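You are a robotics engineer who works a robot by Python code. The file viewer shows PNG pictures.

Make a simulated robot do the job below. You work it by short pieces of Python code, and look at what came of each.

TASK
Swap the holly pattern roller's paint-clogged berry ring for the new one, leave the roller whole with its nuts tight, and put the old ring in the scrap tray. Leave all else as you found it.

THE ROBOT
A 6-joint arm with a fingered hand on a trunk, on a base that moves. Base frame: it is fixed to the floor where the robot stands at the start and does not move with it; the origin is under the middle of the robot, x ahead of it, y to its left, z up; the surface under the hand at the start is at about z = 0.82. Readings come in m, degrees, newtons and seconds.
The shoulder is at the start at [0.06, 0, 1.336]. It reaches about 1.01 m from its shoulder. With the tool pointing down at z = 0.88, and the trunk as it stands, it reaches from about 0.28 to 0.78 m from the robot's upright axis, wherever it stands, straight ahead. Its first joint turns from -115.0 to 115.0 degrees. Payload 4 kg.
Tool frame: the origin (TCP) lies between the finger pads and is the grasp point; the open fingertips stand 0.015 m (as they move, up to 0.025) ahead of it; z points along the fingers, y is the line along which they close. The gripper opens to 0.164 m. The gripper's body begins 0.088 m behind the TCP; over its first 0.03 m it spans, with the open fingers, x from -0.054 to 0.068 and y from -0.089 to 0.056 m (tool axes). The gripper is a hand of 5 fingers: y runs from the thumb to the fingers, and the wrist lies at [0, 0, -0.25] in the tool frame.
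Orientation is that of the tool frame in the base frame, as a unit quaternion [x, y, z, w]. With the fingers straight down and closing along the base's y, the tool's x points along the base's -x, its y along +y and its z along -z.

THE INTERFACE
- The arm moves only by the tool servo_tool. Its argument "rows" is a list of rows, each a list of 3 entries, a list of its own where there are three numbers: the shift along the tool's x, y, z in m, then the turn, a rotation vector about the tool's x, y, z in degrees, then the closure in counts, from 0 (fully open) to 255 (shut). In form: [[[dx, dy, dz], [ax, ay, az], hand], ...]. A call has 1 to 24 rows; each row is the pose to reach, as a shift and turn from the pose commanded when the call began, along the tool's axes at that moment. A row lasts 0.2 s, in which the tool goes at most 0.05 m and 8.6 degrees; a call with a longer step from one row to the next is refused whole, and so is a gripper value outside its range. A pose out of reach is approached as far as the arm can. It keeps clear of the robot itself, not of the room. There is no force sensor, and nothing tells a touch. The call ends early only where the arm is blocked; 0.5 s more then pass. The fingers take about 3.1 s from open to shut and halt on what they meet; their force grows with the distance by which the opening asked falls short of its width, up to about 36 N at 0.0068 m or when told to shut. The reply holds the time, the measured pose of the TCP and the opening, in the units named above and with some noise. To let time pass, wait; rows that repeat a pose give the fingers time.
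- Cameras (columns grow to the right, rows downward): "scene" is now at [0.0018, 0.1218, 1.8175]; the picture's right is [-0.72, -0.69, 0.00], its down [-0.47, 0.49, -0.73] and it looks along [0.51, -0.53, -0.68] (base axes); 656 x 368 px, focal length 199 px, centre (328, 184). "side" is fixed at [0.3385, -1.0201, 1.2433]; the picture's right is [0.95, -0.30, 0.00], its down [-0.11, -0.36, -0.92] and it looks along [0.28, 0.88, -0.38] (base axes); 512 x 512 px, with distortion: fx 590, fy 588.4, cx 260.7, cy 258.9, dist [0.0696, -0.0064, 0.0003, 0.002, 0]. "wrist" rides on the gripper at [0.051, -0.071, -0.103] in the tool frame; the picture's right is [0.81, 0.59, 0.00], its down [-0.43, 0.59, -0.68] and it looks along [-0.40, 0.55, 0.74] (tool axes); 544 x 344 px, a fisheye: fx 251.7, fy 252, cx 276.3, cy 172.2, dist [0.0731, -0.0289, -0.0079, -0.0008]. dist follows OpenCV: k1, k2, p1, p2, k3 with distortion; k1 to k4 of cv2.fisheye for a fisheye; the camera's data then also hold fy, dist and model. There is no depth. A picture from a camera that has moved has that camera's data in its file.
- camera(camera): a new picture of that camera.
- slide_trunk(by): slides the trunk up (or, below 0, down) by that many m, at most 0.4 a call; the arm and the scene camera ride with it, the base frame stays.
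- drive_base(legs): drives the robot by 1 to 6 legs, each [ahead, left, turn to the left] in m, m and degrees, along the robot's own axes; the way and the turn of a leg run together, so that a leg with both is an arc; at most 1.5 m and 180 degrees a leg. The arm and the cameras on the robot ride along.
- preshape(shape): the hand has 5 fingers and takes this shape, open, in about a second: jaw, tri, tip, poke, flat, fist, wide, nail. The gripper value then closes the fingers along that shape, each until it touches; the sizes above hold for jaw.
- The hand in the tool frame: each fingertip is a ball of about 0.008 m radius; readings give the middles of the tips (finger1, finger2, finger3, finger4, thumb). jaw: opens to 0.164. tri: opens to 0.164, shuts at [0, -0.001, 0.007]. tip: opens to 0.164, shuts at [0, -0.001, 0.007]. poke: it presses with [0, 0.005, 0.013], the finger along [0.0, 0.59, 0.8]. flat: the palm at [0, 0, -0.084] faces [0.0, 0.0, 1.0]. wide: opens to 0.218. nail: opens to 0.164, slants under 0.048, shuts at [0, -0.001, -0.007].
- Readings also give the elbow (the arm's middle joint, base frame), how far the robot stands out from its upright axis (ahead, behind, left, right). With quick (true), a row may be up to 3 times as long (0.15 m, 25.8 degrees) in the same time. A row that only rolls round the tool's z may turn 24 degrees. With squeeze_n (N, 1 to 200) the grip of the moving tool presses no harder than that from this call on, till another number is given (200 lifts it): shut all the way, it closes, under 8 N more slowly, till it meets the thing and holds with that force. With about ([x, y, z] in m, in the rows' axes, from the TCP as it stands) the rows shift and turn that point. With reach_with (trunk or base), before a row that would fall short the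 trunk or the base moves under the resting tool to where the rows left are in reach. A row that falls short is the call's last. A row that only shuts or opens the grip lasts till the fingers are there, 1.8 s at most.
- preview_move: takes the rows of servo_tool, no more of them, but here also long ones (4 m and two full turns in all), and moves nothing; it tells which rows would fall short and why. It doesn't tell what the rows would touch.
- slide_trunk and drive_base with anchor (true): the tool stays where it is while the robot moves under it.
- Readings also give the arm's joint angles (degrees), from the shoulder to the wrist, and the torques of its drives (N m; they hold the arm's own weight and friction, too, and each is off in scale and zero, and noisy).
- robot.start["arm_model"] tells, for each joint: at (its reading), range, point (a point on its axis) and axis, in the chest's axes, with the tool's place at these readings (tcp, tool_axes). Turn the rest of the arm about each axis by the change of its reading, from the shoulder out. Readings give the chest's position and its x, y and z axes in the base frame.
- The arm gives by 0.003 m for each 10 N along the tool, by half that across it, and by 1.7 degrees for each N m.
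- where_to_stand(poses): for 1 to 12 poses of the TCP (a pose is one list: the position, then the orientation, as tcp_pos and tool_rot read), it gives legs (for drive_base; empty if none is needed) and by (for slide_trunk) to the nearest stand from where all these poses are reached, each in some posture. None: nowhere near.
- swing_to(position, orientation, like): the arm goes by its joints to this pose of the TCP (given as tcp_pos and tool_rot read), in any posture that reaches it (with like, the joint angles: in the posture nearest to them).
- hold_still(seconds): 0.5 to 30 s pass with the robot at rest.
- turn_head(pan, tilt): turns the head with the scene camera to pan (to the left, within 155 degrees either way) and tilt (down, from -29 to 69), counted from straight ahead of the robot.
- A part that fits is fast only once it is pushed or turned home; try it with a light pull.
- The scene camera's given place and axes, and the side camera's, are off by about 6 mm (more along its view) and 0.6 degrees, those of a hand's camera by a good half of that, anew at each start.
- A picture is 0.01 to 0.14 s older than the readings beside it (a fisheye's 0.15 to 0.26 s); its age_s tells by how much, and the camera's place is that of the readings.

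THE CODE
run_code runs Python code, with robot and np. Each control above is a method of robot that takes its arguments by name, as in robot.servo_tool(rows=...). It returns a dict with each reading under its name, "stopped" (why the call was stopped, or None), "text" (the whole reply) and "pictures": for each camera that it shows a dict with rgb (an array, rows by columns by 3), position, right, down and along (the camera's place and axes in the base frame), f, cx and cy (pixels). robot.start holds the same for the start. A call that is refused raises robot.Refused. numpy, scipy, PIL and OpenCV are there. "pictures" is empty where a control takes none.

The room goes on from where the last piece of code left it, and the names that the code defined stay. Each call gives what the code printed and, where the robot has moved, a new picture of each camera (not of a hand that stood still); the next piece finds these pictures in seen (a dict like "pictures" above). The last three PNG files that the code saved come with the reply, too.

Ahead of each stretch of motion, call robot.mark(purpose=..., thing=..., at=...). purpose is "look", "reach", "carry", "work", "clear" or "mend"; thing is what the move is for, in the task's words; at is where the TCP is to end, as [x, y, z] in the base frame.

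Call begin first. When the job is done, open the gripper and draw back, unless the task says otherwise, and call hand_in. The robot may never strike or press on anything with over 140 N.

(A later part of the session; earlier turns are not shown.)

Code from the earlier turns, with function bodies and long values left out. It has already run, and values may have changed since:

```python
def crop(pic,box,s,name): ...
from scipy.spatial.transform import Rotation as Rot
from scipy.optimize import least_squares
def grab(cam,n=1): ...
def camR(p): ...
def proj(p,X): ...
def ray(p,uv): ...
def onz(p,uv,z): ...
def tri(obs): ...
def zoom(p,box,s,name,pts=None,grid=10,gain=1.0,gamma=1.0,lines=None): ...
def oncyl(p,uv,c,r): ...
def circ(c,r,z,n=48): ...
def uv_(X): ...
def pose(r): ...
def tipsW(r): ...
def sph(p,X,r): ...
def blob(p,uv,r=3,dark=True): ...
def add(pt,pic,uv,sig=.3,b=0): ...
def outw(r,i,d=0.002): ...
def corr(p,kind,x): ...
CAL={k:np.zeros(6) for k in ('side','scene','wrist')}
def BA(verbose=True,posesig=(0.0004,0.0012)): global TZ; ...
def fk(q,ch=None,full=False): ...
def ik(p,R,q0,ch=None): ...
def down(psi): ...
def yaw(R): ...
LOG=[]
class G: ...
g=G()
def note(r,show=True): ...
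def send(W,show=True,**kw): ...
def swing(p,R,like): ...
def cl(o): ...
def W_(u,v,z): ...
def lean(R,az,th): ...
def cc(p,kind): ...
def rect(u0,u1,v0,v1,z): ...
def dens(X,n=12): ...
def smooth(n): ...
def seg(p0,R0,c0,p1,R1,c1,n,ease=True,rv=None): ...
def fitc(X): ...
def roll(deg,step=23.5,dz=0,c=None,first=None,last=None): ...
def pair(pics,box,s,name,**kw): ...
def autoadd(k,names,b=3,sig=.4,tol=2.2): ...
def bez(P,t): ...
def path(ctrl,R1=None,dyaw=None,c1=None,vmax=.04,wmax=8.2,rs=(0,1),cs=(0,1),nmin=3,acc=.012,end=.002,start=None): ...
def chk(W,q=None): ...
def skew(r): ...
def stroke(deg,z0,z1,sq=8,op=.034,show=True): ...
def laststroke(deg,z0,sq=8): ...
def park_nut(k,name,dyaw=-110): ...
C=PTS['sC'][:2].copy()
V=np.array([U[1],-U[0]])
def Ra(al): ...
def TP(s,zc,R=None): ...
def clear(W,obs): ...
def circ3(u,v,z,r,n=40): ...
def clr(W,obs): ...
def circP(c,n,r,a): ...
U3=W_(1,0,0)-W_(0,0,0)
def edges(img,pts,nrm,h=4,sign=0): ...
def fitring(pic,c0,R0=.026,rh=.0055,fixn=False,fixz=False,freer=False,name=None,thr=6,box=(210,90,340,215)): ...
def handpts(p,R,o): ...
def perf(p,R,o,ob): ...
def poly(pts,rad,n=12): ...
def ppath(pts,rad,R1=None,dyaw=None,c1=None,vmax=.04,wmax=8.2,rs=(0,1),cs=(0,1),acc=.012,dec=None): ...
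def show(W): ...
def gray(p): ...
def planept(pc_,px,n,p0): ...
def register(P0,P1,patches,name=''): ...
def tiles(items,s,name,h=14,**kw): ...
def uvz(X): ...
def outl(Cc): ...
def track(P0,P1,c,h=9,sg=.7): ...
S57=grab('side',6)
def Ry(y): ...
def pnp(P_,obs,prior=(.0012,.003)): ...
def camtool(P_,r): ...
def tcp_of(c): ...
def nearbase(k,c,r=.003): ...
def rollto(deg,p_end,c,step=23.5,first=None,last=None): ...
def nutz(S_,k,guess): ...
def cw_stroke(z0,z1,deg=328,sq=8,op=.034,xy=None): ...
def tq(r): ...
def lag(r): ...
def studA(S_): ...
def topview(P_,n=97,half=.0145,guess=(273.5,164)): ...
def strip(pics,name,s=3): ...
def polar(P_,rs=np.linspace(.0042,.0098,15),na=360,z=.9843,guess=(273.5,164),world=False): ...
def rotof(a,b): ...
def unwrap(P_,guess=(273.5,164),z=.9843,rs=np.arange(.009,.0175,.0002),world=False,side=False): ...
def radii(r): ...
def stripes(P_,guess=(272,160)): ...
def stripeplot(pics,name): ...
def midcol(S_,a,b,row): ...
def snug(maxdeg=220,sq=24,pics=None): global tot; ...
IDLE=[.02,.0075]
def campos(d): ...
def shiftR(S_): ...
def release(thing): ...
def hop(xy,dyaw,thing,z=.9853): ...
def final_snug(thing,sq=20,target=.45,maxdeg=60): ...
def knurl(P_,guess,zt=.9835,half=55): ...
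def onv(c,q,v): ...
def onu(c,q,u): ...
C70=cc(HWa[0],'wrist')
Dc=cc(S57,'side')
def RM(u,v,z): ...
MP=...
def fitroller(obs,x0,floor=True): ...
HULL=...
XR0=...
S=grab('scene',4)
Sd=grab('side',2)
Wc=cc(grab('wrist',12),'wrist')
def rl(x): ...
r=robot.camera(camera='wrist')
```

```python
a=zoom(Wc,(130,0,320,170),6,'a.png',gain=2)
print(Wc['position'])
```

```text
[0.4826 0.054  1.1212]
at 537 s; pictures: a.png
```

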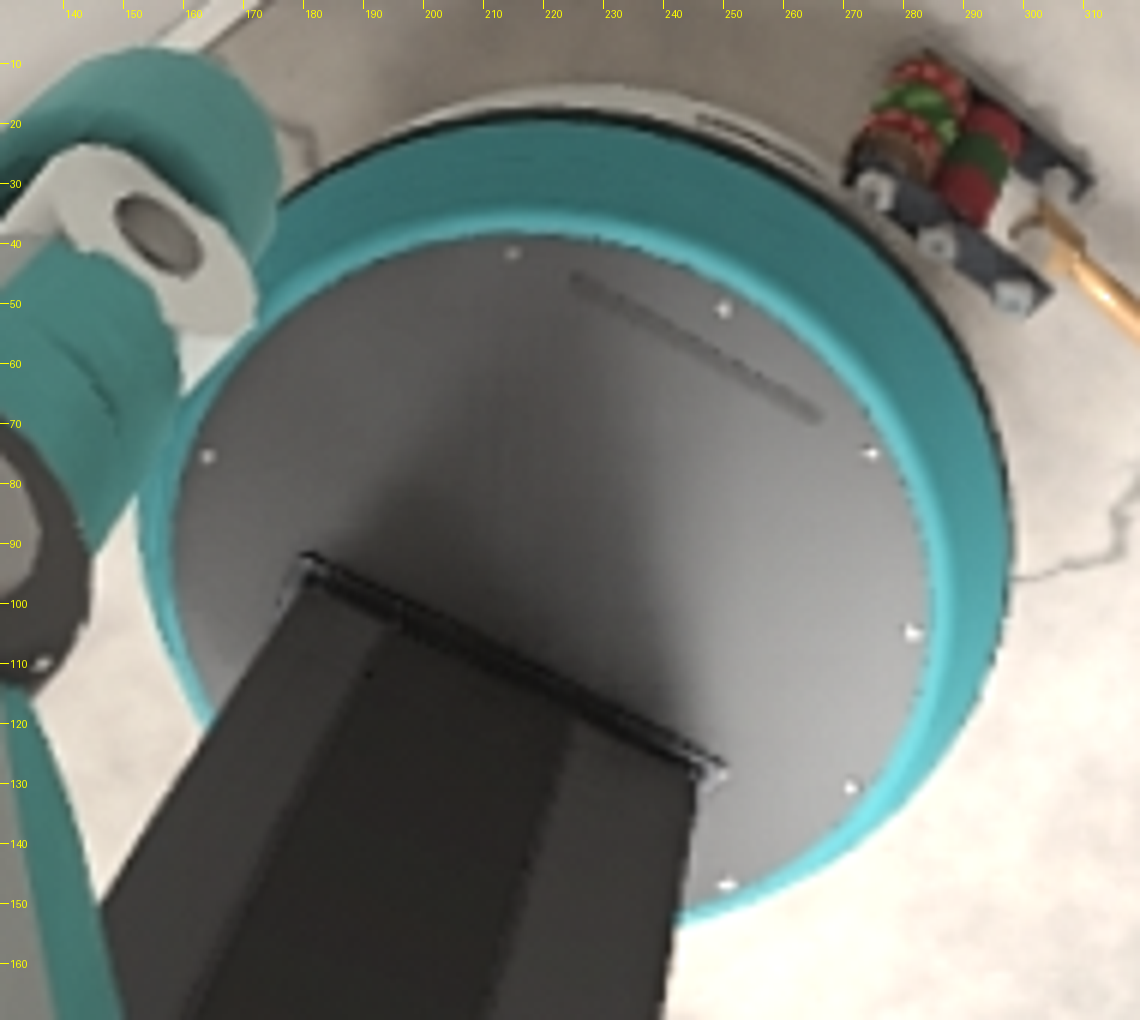

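```python
T=lambda X,Y:(130+X/6-.5,Y/6-.5)
C0=np.array([-.0026,-.0006])
def fitc(pts,z0=.2):
    def res(x):
        return [np.linalg.norm(onz(Wc,T(*q),x[1])[:2]-C0)-x[0] for q in pts]
    r=least_squares(res,[.3,z0]);return np.round(r.x,3),np.round(r.fun*1000,1)
```

```text
at 537 s; pictures: none, as the robot has not moved
```

```python
print('top plate',fitc([(530,234),(400,248),(260,330),(178,480),(190,650),(700,272),(850,385),(928,560),(905,740),(800,865),(690,910)]))
print('chamfer outer',fitc([(530,208),(400,224),(280,292),(720,252),(860,365),(948,560),(930,730)]))
print('teal lower',fitc([(560,120),(440,133),(320,190),(720,150),(860,240),(980,410),(1010,540)]))
print('black outer',fitc([(560,107),(440,120),(320,177),(720,136),(860,226),(985,400)]))
print('grey outer',fitc([(600,86),(500,95),(420,118),(700,102),(780,135),(835,175)]))
print('screws',fitc([(513,252),(724,309),(871,453),(913,632),(850,787),(728,884),(207,456)]))
print(uv_(np.array([.327,-.445,0])),uv_(np.array([.629,.119,0])))
```

```text
top plate (array([0.252, 0.249]), array([-2.9, -0.9, -0.7, -3.3, -7.5, -0.6,  2.1,  2.6,  4.9,  6. ,  0.4]))
chamfer outer (array([0.266, 0.255]), array([-0.6, -0.8, -5.4,  2.3,  1.2,  0.8,  2.3]))
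teal lower (array([0.304, 0.181]), array([-0.6, -2. , -7.2,  2.3,  0.9,  2. ,  4.6]))
black outer (array([0.306, 0.141]), array([-0.8,  0.1, -2.2,  0.9, -1.3,  3.3]))
grey outer (array([0.304, 0.032]), array([ 0.1, -0.9,  0.6,  0.9,  0.9, -1.6]))
screws (array([0.24 , 0.251]), array([-1.2, -0.7,  2.4,  3.3,  0.3,  1.2, -5.3]))
[-0.4647 -0.0174] [ 0.1749 -0.0324]
at 537 s; pictures: none, as the robot has not moved
```

```python
def wts(ps):
    try:
        r=robot.where_to_stand(poses=[[float(v) for v in list(p)+list(R.as_quat())] for p,R in ps]);return r['text']
    except robot.Refused as e: return 'refused '+str(e)
R0=Rot.from_rotvec(XR0[3:]);T0=lambda u,v,z:R0.apply(RM(u,v,z))+XR0[:3]
print(down(0).as_matrix().round(2),down(90).as_matrix().round(2))
def tiltR(psi,t): return Rot.from_rotvec(R0.apply([1,0,0])*np.radians(t))*down(psi)
print('tilt -27 z axis',tiltR(90,-27).apply([0,0,1]), R0.apply([0,0,1]))
for nm,p in (('handle',T0(-.205,0,.898)),('topAB',T0(-.082,0,.962)),('topB',T0(-.052,0,.962))):
    for psi in (86,-94):
        for t in (-27,-14,0,15):
            print(nm,np.round(p,3),psi,t,wts([(p,tiltR(psi,t))])[:200].replace('\n',' | '))
```

```text
[[-1.  0.  0.]
 [ 0.  1.  0.]
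 [ 0.  0. -1.]] [[-0. -1.  0.]
 [-1.  0.  0.]
 [-0.  0. -1.]]
tilt -27 z axis [ 0.453  -0.0304 -0.891 ] [-0.4509  0.0329  0.892 ]
handle [ 0.343 -0.258  0.072] 86 -27 legs: [[-0.075, 0.0, 0.0]] | by: -0.6
handle [ 0.343 -0.258  0.072] 86 -14 legs: [] | by: -0.6
handle [ 0.343 -0.258  0.072] 86 0 legs: [] | by: -0.6
handle [ 0.343 -0.258  0.072] 86 15 legs: [] | by: -0.6
handle [ 0.343 -0.258  0.072] -94 -27 legs: [[-0.075, 0.0, 0.0]] | by: -0.6
handle [ 0.343 -0.258  0.072] -94 -14 legs: [[-0.075, 0.0, 0.0]] | by: -0.6
handle [ 0.343 -0.258  0.072] -94 0 legs: [] | by: -0.6
handle [ 0.343 -0.258  0.072] -94 15 legs: [] | by: -0.6
topAB [ 0.323 -0.133  0.129] 86 -27 legs: [[-0.075, 0.0, 0.0]] | by: -0.5
topAB [ 0.323 -0.133  0.129] 86 -14 legs: [[-0.075, 0.0, 0.0]] | by: -0.5
topAB [ 0.323 -0.133  0.129] 86 0 legs: [[-0.075, 0.0, 0.0]] | by: -0.5
topAB [ 0.323 -0.133  0.129] 86 15 legs: [[-0.075, 0.075, 0.0]] | by: -0.6
topAB [ 0.323 -0.133  0.129] -94 -27 legs: [[-0.15, 0.0, 0.0]] | by: -0.5
topAB [ 0.323 -0.133  0.129] -94 -14 legs: [[-0.075, 0.075, 0.0]] | by: -0.5
topAB [ 0.323 -0.133  0.129] -94 0 legs: [[-0.075, 0.0, 0.0]] | by: -0.5
topAB [ 0.323 -0.133  0.129] -94 15 legs: [[-0.075, 0.0, 0.0]] | by: -0.6
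topB [ 0.325 -0.103  0.129] 86 -27 legs: [[-0.075, 0.0, 0.0]] | by: -0.5
topB [ 0.325 -0.103  0.129] 86 -14 legs: [[-0.075, 0.0, 0.0]] | by: -0.5
topB [ 0.325 -0.103  0.129] 86 0 legs: [[-0.075, 0.0, 0.0]] | by: -0.5
topB [ 0.325 -0.103  0.129] 86 15 legs: [[-0.075, 0.075, 0.0]] | by: -0.6
topB [ 0.325 -0.103  0.129] -94 -27 legs: [[-0.15, 0.0, 0.0]] | by: -0.5
topB [ 0.325 -0.103  0.129] -94 -14 legs: [[-0.15, 0.0, 0.0]] | by: -0.5
topB [ 0.325 -0.103  0.129] -94 0 legs: [[-0.075, 0.0, 0.0]] | by: -0.5
topB [ 0.325 -0.103  0.129] -94 15 legs: [[-0.075, 0.0, 0.0]] | by: -0.6
at 537 s; pictures: scene, wrist, side
```

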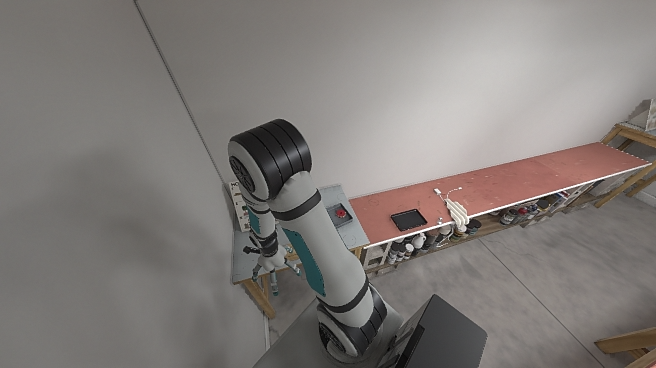

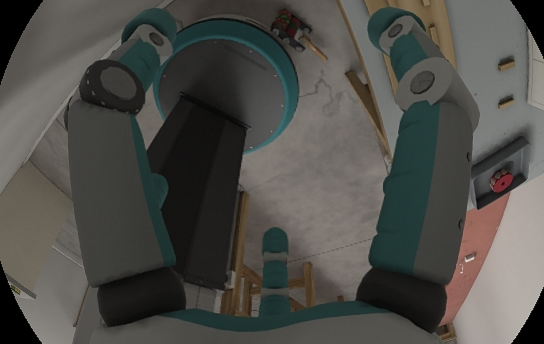

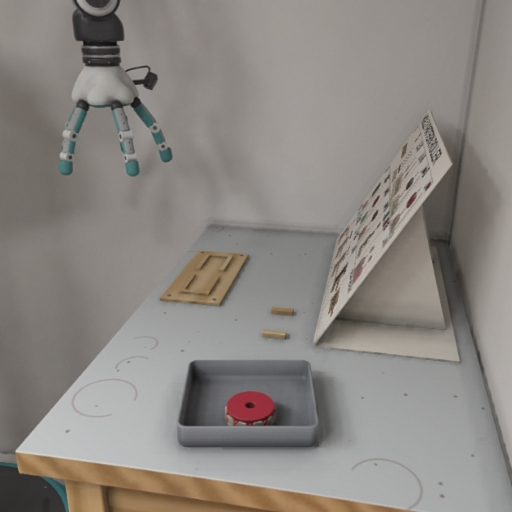

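```python
print(IDLE)
tr=[l for l in LOG if l.get('shape')=='tri'];print(len(tr));
for l in tr[:400:40]: print(l['opening'],np.round(np.array(l['fingertips'])*1000).tolist())
chL=np.array(g.r['chest position'])-[0,0,.85]
def armclr(p,R,q0,ch):
    q,e=ik(p,R,q0,ch);_,_,pts=fk(q,ch,True);sh,el,wr=pts[1],pts[3],pts[5]
    P=np.r_[np.linspace(sh,el,8),np.linspace(el,wr,10)]
    d=[]
    for X in P:
        u,v=uv_(X)[:2];dv=max(-.075-v,0);dz=max(.70-X[2],X[2]-.82,0);d.append(np.hypot(dv,dz))
    return q,e,el,min(d)
lo=[T0(-.056,v,.826) for v in(-.0165,.0165)];print(lo)
E0=min(lo,key=lambda p:p[2]);ax=R0.apply([1,0,0])
H=T0(-.195,0,.898)
q0=np.array([37,40,0,120,0,20,147.])
for t in (0,13,27):
    Rr=Rot.from_rotvec(ax*np.radians(t));p=E0+Rr.apply(H-E0);R=Rr*tiltR(86,-10)
    q,e,el,d=armclr(p,R,q0,chL);print(t,np.round(p,3),np.round(q),round(e,4),np.round(el,3),round(d,3),wts([(p,R)]).replace('\n',' '))
Rr=Rot.from_rotvec(ax*np.radians(27))
for dx in(0,.02,.04):
    p=E0+Rr.apply(T0(-.0286,0,.942)-E0)+[dx,0,0];R=down(-94)
    q,e,el,d=armclr(p,R,np.array([15,30,0,130,0,20,-10.]),chL);print(np.round(p,3),np.round(q),round(e,4),np.round(el,3),round(d,3),wts([(p,R)]).replace('\n',' '))
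D=np.array([.40,.11,1.10]);hp=handpts(D,down(138),.07);U=np.array([uv_(x)[:2] for x in hp]);print(U.min(0),U.max(0))
print(armclr(D,down(138),np.array(g.r['joint angles']),np.array(g.r['chest position'])))
```

```text
[0.02, 0.0075]
46
0.1642 [[110.0, -35.0, -7.0], [53.0, 73.0, 7.0], [-53.0, 73.0, 7.0], [-111.0, -36.0, -9.0], [0.0, -89.0, 7.0]]
0.0345 [[98.0, -32.0, 1.0], [15.0, 19.0, 7.0], [-14.0, 19.0, 6.0], [-97.0, -30.0, 3.0], [-0.0, -26.0, 8.0]]
[array([ 0.371 , -0.1105,  0.0001]), array([ 0.4004, -0.1125,  0.015 ])]
0 [ 0.344 -0.248  0.072] [ 46.  43.   0. 132. -72.  -7. 210.] 0.0 [ 0.247 -0.19   0.717] 0.132 legs: [] by: -0.6
13 [ 0.36  -0.249  0.074] [ 39.  45.   0. 123.  -7.  15. 152.] 0.0 [ 0.274 -0.17   0.71 ] 0.115 legs: [] by: -0.6
27 [ 0.378 -0.25   0.072] [ 33.  51.   0. 110. -14.  35. 164.] 0.0 [ 0.308 -0.161  0.68 ] 0.101 legs: [] by: -0.7
[ 0.39  -0.084  0.116] [ 15.  34.   0. 136.   0.  10. -11.] 0.0 [ 0.282 -0.056  0.756] 0.153 legs: [[-0.075, 0.0, 0.0]] by: -0.6
[ 0.41  -0.084  0.116] [ 14.  35.   0. 132.   0.  13. -10.] 0.0 [ 0.287 -0.054  0.752] 0.147 legs: [] by: -0.5
[ 0.43  -0.084  0.116] [ 13.  36.   0. 129.   0.  15.  -9.] 0.0 [ 0.293 -0.052  0.747] 0.14 legs: [] by: -0.5
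[-0.0017 -0.273 ] [ 0.1202 -0.1502]
Traceback (most recent call last):
  File "code157", line 25, in <module>
    print(armclr(D,down(138),np.array(g.r['joint angles']),np.array(g.r['chest position'])))
          ~~~~~~^^^^^^^^^^^^^^^^^^^^^^^^^^^^^^^^^^^^^^^^^^^^^^^^^^^^^^^^^^^^^^^^^^^^^^^^^^^
  File "code157", line 11, in armclr
    u,v=uv_(X)[:2];dv=max(-.075-v,0);dz=max(.70-X[2],X[2]-.82,0);d.append(np.hypot(dv,dz))
        ~~~^^^
  File "code5", line 17, in uv_
    def uv_(X): return np.array([(np.array(X[:2])-C)@U,(np.array(X[:2])-C)@V])
                                 ~~~~~~~~~~~~~~~~~~~^~
ValueError: matmul: Input operand 1 has a mismatch in its core dimension 0, with gufunc signature (n?,k),(k,m?)->(n?,m?) (size 58 is different from 2)
at 537 s; pictures: scene, wrist, side
```

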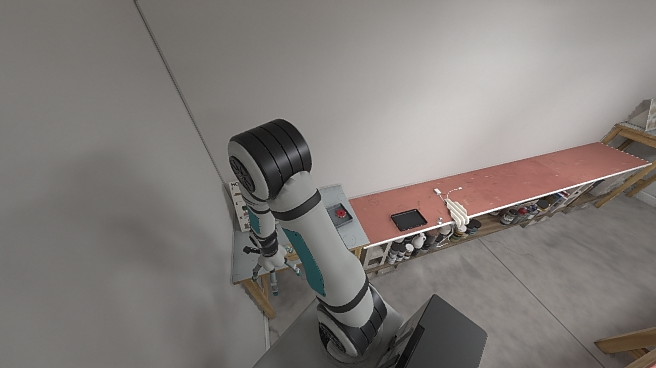

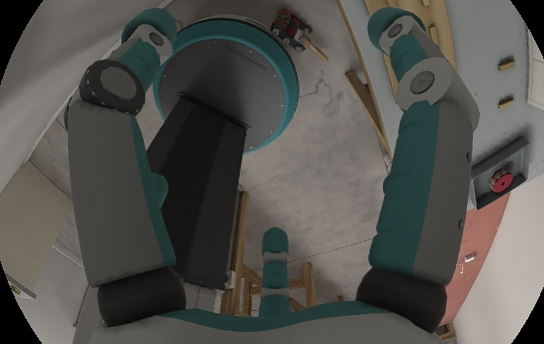

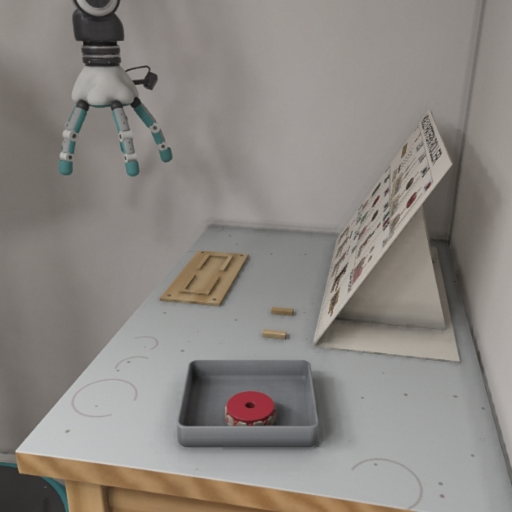

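```python
U=np.array(U3[:2]);print(U,V,C,uv_(W_(.1,.2,1)))
import types
used=set()
for n,f in list(globals().items()):
    if isinstance(f,types.FunctionType) and f.__module__ in (None,'__main__',globals().get('__name__')):
        def names(c):
            s=set(c.co_names)
            for k in c.co_consts:
                if isinstance(k,types.CodeType): s|=names(k)
            return s
        hit=names(f.__code__)&{'T','H','D','S','R0','C0','E0','lo','ax','tr','hp','q0','Sd','Wc','a','b','R','p','q','e','d','t','r'}
        if hit: print(n,hit)
print(armclr(D,down(138),np.array(g.r['joint angles']),np.array(g.r['chest position'])))
chL=np.array(g.r['chest position'])-[0,0,.86]
q=np.array([37,40,0,120,0,20,147.])
for t in (0,7,14,21,27):
    Rr=Rot.from_rotvec(ax*np.radians(t));p=E0+Rr.apply(H-E0);R=Rr*tiltR(86,-3)
    q,e,el,d=armclr(p,R,q,chL);print(t,np.round(p,3),np.round(q),round(e,4),np.round(el,3),round(d,3))
for px in((241,191),(307,262),(233,272),(346,71)): print(px,onz(Wc,px,0))
```

```text
[0.4926 0.8703] [ 0.8703 -0.4926] [ 0.5711 -0.0492] [0.1 0.2]
proj {'T'}
ray {'T'}
corr {'T'}
BA {'T'}
fk {'T'}
note {'r', 'p', 'R'}
send {'R', 'p'}
swing {'p', 'R'}
fitc {'T', 'C0', 'Wc'}
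roll {'p', 'R'}
stroke {'p', 'R'}
path {'R', 'p'}
chk {'r'}
laststroke {'p', 'R'}
park_nut {'p', 'R'}
ppath {'T', 'R', 'p'}
register {'T'}
camtool {'T'}
tcp_of {'T'}
rollto {'p', 'R'}
cw_stroke {'p', 'R'}
lag {'R'}
radii {'T'}
snug {'p'}
release {'p', 'R'}
hop {'p'}
final_snug {'R', 'p'}
T0 {'R0'}
tiltR {'R0'}
(array([-17.5648,  11.8463,   0.    , 136.3498,   0.0767,  31.837 , 149.5043]), np.float64(9.889455877221263e-08), array([0.165 , 0.0358, 1.6728]), np.float64(0.5514423880363579))
0 [ 0.344 -0.248  0.072] [ 43.  42.   0. 129.  15.   7. 127.] 0.0 [ 0.253 -0.176  0.714] 0.131
7 [ 0.353 -0.248  0.074] [ 39.  43.   0. 124.  -8.  17. 153.] 0.0 [ 0.268 -0.167  0.708] 0.121
14 [ 0.362 -0.249  0.074] [ 36.  45.   0. 118. -13.  27. 160.] 0.0 [ 0.285 -0.162  0.696] 0.112
21 [ 0.371 -0.25   0.074] [ 34.  49.   0. 111. -15.  37. 164.] 0.0 [ 0.303 -0.159  0.678] 0.106
27 [ 0.378 -0.25   0.072] [ 32.  52.   0. 105. -16.  45. 166.] 0.0 [ 0.318 -0.157  0.66 ] 0.1
(241, 191) [-0.6412 -0.408   0.    ]
(307, 262) [-1.1876 -1.3883  0.    ]
(233, 272) [-1.7833 -0.8965  0.    ]
(346, 71) [ 0.3321 -0.4344  0.    ]
at 537 s; pictures: none, as the robot has not moved
```

```python
robot.mark(purpose="mend",thing="holly pattern roller, fallen to the floor",at=[0.40,0.11,0.24])
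r=robot.preshape(shape='tri');g.c=0;note(r,False)
Wp=ppath([D],.02,R1=down(138),c1=cl(.09))
chk(Wp);send(Wp)
def slide(by):
    r=robot.slide_trunk(by=by);p,R=pose(r);g.p=g.p+[0,0,by];note(r);return r
r=slide(-.4);print(r['text'])
```

```text
rows 9 q min [-18.  12.   0. 136.   0.  19. 114.] max [ -2.  24.   0. 138.   0.  32. 150.] end [-18.  12.   0. 136.   0.  32. 150.]
t 539.8 stop None tcp [0.3993 0.1111 1.1016] err mm [-0.7  1.1  1.6] rot err [-0.4  0.   0.2] yaw 138.2 open 0.0881
  q [-18.0, 11.7, 0.0, 136.4, -0.5, 32.0, 150.3] tq [1.17, -10.94, 1.19, -8.44, 0.27, -0.03, -0.32] chest z 1.3352
  tips [[111.6, -37.5, -10.4], [30.8, 40.6, 6.3], [-29.8, 42.4, 6.1], [-107.8, -35.2, -6.6], [0.1, -51.4, 6.0]]
t 545.1 stop None tcp [0.399  0.1101 0.7016] err mm [-1.   0.1  1.6] rot err [-0.4  0.   0.2] yaw 138.2 open 0.0894
  q [-18.0, 11.7, 0.0, 136.4, -0.4, 32.0, 150.2] tq [0.29, -11.19, 1.85, -8.32, 0.22, 0.03, -0.42] chest z 0.9358
  tips [[111.9, -35.9, -10.7], [30.9, 41.9, 5.8], [-31.6, 42.4, 6.9], [-113.1, -36.1, -10.9], [-0.5, -53.0, 7.0]]
time_s: 545.1
tcp_pos: [0.399, 0.1101, 0.7016]
tool_rot: [0.934, -0.357, 0.001, 0.003]
opening: 0.0894
shape: tri
fingertips: [[0.1119, -0.0359, -0.0107], [0.0309, 0.0419, 0.0058], [-0.0316, 0.0424, 0.0069], [-0.1131, -0.0361, -0.0109], [-0.0005, -0.053, 0.007]]
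joint angles: [-18.0, 11.7, 0.0, 136.4, -0.4, 32.0, 150.2]
joint torques: [0.29, -11.19, 1.85, -8.32, 0.22, 0.03, -0.42]
elbow: [0.1625, 0.0348, 1.2736]
trunk travel left (down, up): [-0.464, 0.526]
robot x, y, heading: [-0.0026, -0.0006, -0.2]
stands out: [0.521, 0.343, 0.308, 0.31]
chest position: [0.0011, 0.0007, 0.9358]
chest axes: [[1.0, 0.0, -0.0008], [0.0, 1.0, -0.0012], [0.0008, 0.0012, 1.0]]
head pan, tilt: [-46.1, 42.9]
at 545 s; pictures: scene, wrist, side
```

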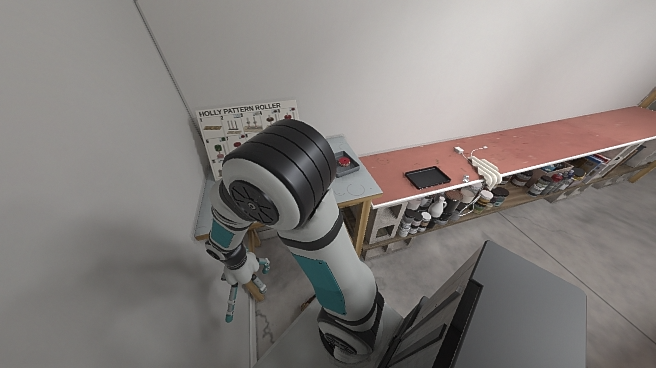

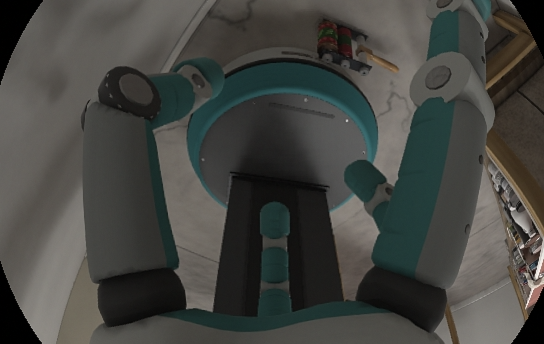

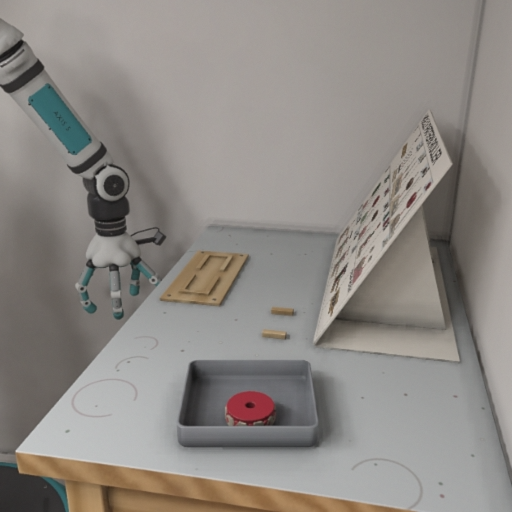

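```python
WF1=cc(grab('wrist',8),'wrist')
r=slide(-.4)
WF2=cc(grab('wrist',8),'wrist')
r=slide(-.055)
WF3=cc(grab('wrist',8),'wrist')
zoom(WF1,(300,0,420,90),9,'a.png',gain=2,lines=[proj(WF1,l) for l in rl(XR0)])
zoom(WF3,(0,0,544,344),2.4,'b.png',gain=2,grid=50,lines=[proj(WF3,l) for l in rl(XR0)])
```

```text
t 550.5 stop None tcp [0.3983 0.1098 0.3005] err mm [-1.7 -0.2  0.5] rot err [-0.4  0.   0.2] yaw 138.2 open 0.0894
  q [-18.1, 11.8, 0.0, 136.3, -0.5, 31.9, 150.3] tq [0.69, -11.56, 2.11, -7.95, 0.16, -0.06, -0.35] chest z 0.5365
  tips [[111.9, -35.9, -10.7], [30.9, 41.9, 5.8], [-31.6, 42.4, 6.9], [-113.1, -36.1, -10.9], [-0.5, -53.0, 7.0]]
t 551.7 stop None tcp [0.3988 0.1098 0.2466] err mm [-1.2 -0.2  1.6] rot err [-0.4  0.   0.2] yaw 138.2 open 0.0894
  q [-18.0, 11.7, 0.0, 136.3, -0.5, 32.1, 150.2] tq [0.54, -11.34, 1.51, -9.48, 0.2, -0.1, -0.43] chest z 0.4814
  tips [[111.9, -35.9, -10.7], [30.9, 41.9, 5.8], [-31.6, 42.4, 6.9], [-113.1, -36.1, -10.9], [-0.5, -53.0, 7.0]]
at 552 s; pictures: scene, wrist, side, a.png, b.png
```

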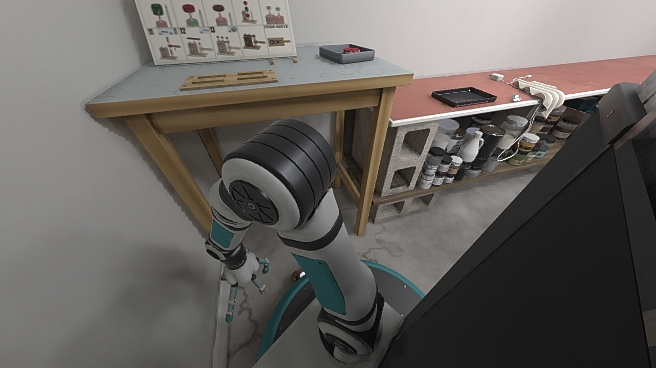

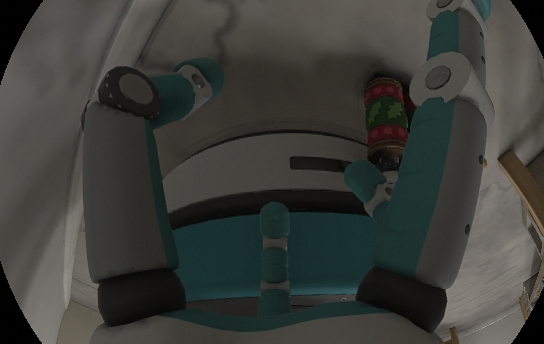

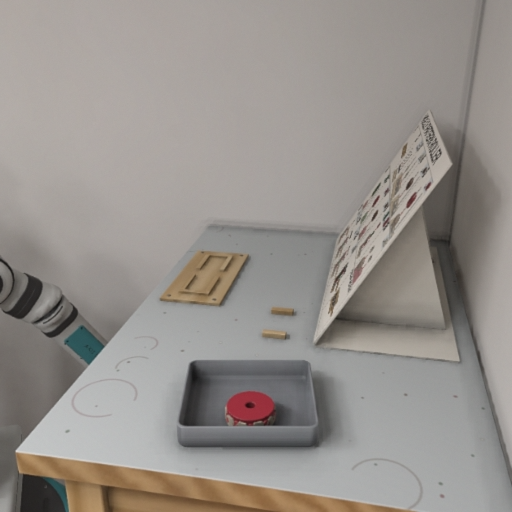

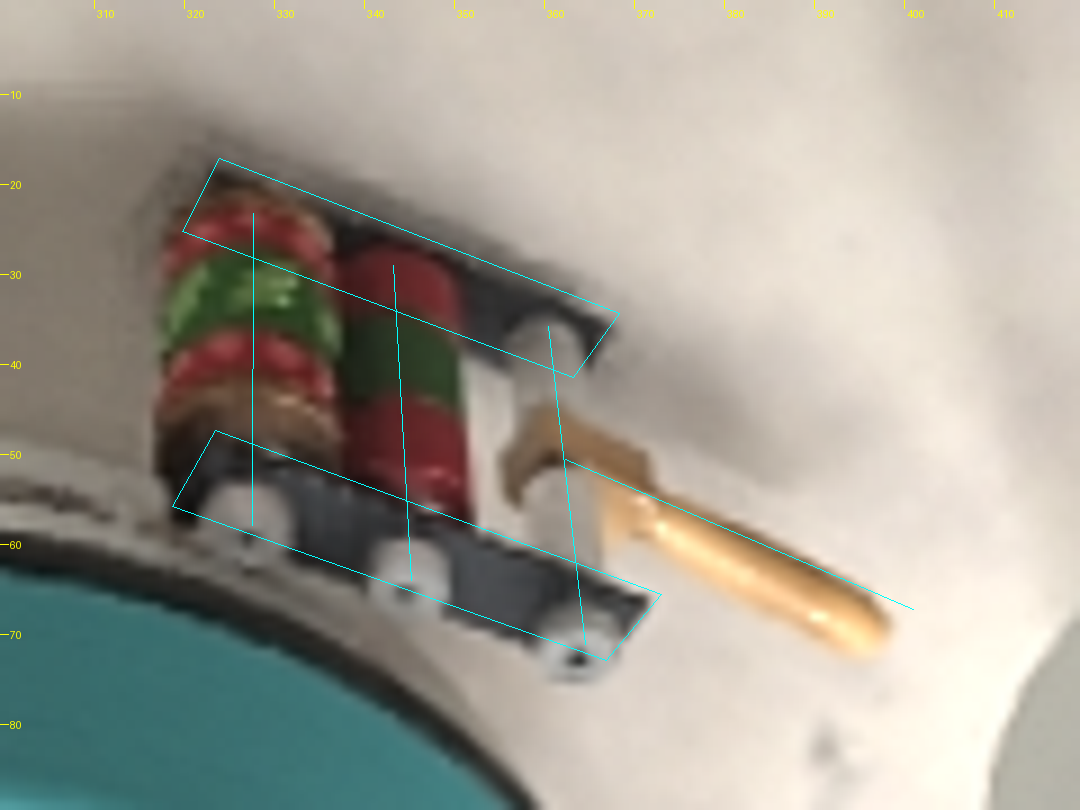

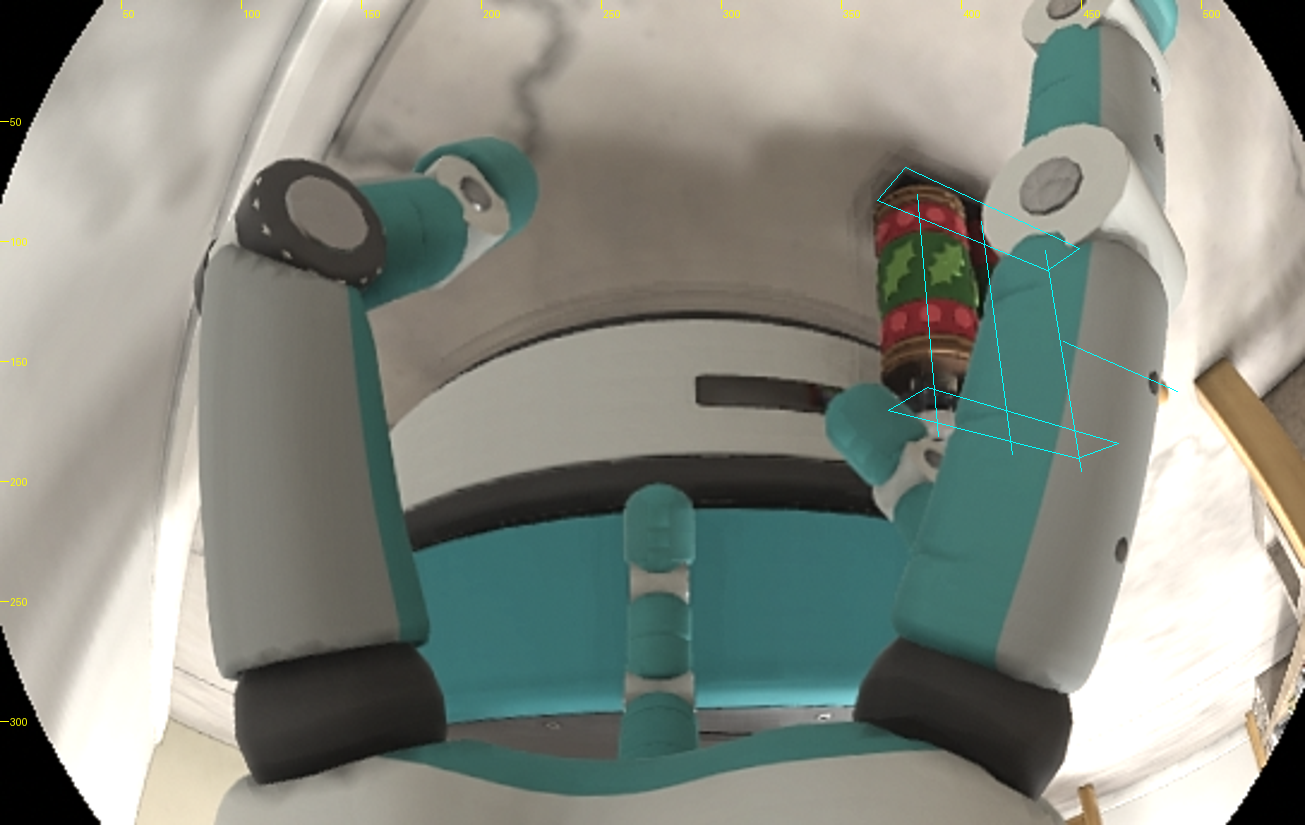

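```python
Sc=cc(grab('scene',4),'scene')
print('apron bottom',[uvz(onv(Sc,px,-.045)) for px in((160,133),(375,105))],'top edge',[uvz(onv(Sc,px,-.075)) for px in((86,104),(413,74))])
robot.mark(purpose="mend",thing="holly pattern roller's handle",at=[0.352,-0.25,0.17])
Wp=ppath([np.array([.435,-.05,.245]),np.array([.385,-.21,.225]),np.array([.352,-.25,.17])],.08,R1=down(86),c1=cl(.075),rs=(0,.85))
Q=chk(Wp)
ch=np.array(g.r['chest position'])
print([round(armclr(w[0],w[1],q,ch)[3],3) for w,q in zip(Wp,Q)])
def rows_of(W):
    Ri=g.R.inv();return [[[float(v) for v in Ri.apply(np.array(p)-g.p)],[float(v) for v in np.degrees((Ri*R).as_rotvec())],int(round(c))] for p,R,c in W]
print(robot.preview_move(rows=rows_of(Wp))['text'])
```

```text
apron bottom [array([132.4, -45. , 728.8]), array([-434.6,  -45. ,  732.7])] top edge [array([204.9, -75. , 817.1]), array([-516.5,  -75. ,  817.3])]
rows 15 q min [-17.  12.   0. 130.  -0.  23. 143.] max [ 41.  27.   0. 137.   0.  32. 150.] end [ 41.  27.   0. 130.  -0.  23. 143.]
[np.float64(0.226), np.float64(0.219), np.float64(0.206), np.float64(0.189), np.float64(0.174), np.float64(0.163), np.float64(0.155), np.float64(0.15), np.float64(0.145), np.float64(0.144), np.float64(0.145), np.float64(0.144), np.float64(0.144), np.float64(0.145), np.float64(0.145)]
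every row is in reach
fingertips at the last pose, as now bent (base frame): [[0.38, -0.364, 0.18], [0.308, -0.278, 0.164], [0.312, -0.216, 0.163], [0.396, -0.14, 0.181], [0.405, -0.253, 0.163]]
at 552 s; pictures: scene, wrist, side
```

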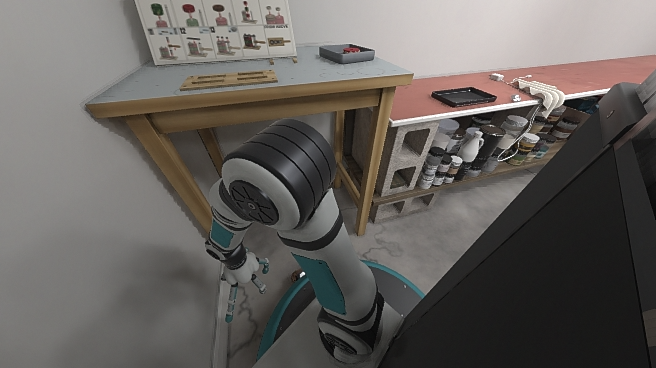

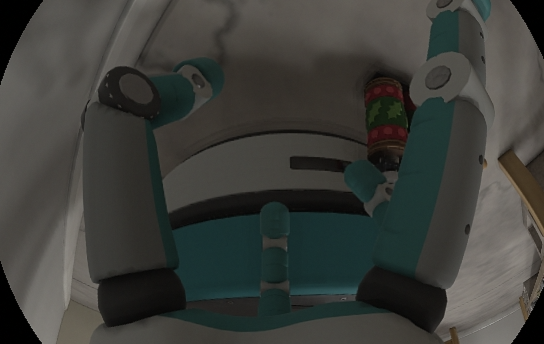

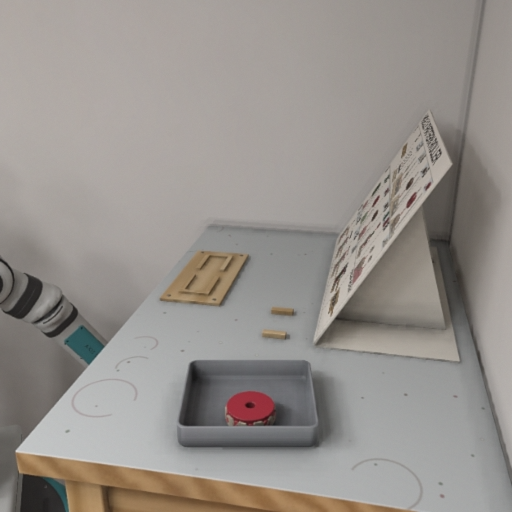

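```python
send(Wp)
import time;time.sleep(.4)
WF4=cc(grab('wrist',8),'wrist')
zoom(WF4,(0,0,544,344),2.4,'b.png',gain=2,grid=50,lines=[proj(WF4,l) for l in rl(XR0)])
```

```text
t 555.9 stop None tcp [ 0.3521 -0.2505  0.17  ] err mm [ 0.1 -0.5  0. ] rot err [-0.2  0.1  0.2] yaw 86.2 open 0.0766
  q [40.5, 26.6, 0.0, 130.7, -0.4, 22.6, 143.7] tq [0.44, -15.07, 1.5, -6.6, 0.24, 0.02, -0.36] chest z 0.4806
  tips [[112.3, -37.6, -10.8], [25.6, 37.1, 6.4], [-27.4, 36.9, 6.7], [-111.4, -35.1, -9.5], [-0.2, -45.7, 6.0]]
at 556 s; pictures: scene, wrist, side, b.png
```

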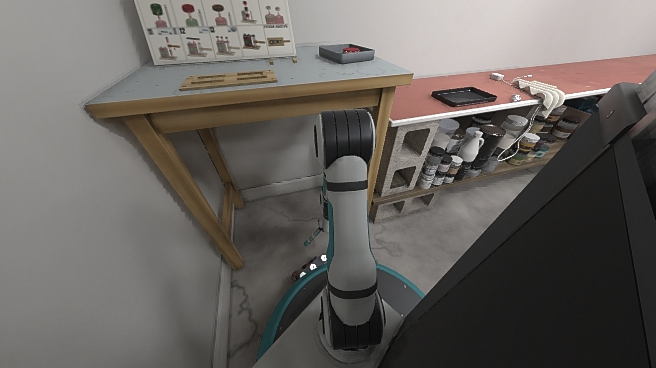

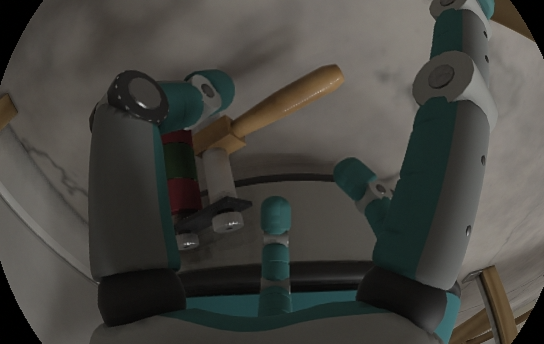

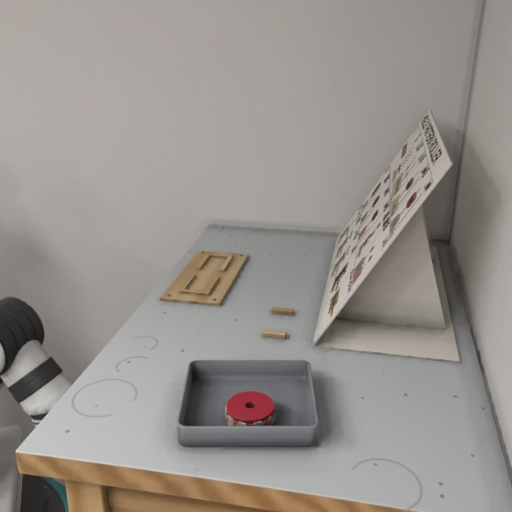

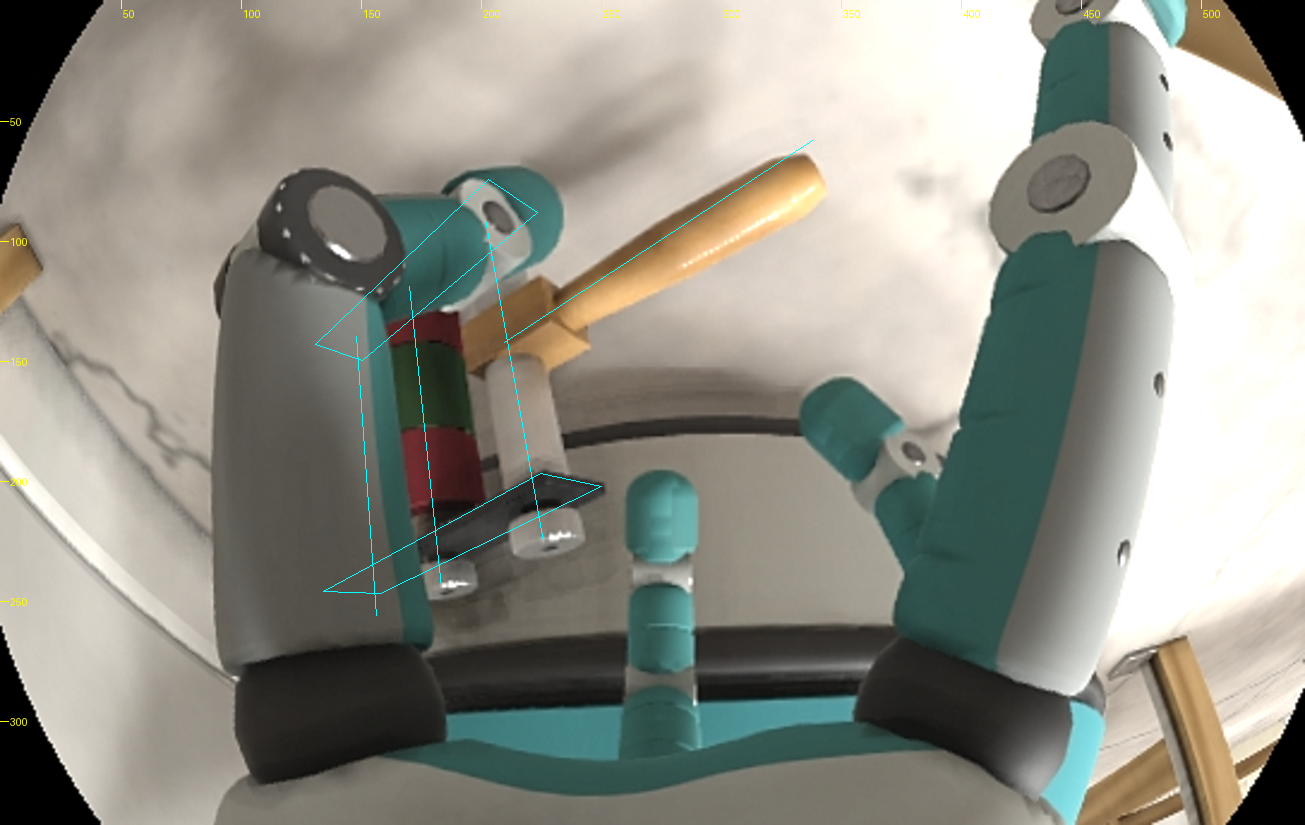

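```python
zoom(WF4,(150,50,360,260),5.5,'a.png',gain=2)
zoom(WF2,(330,40,520,230),6,'b.png',gain=2.2,lines=[proj(WF2,l) for l in rl(XR0)])
Sc=cc(grab('scene',8),'scene')
zoom(Sc,(275,230,345,300),14,'c.png',gain=1.5,lines=[proj(Sc,l) for l in rl(XR0)])
```

```text
at 556 s; pictures: a.png, b.png, c.png
```

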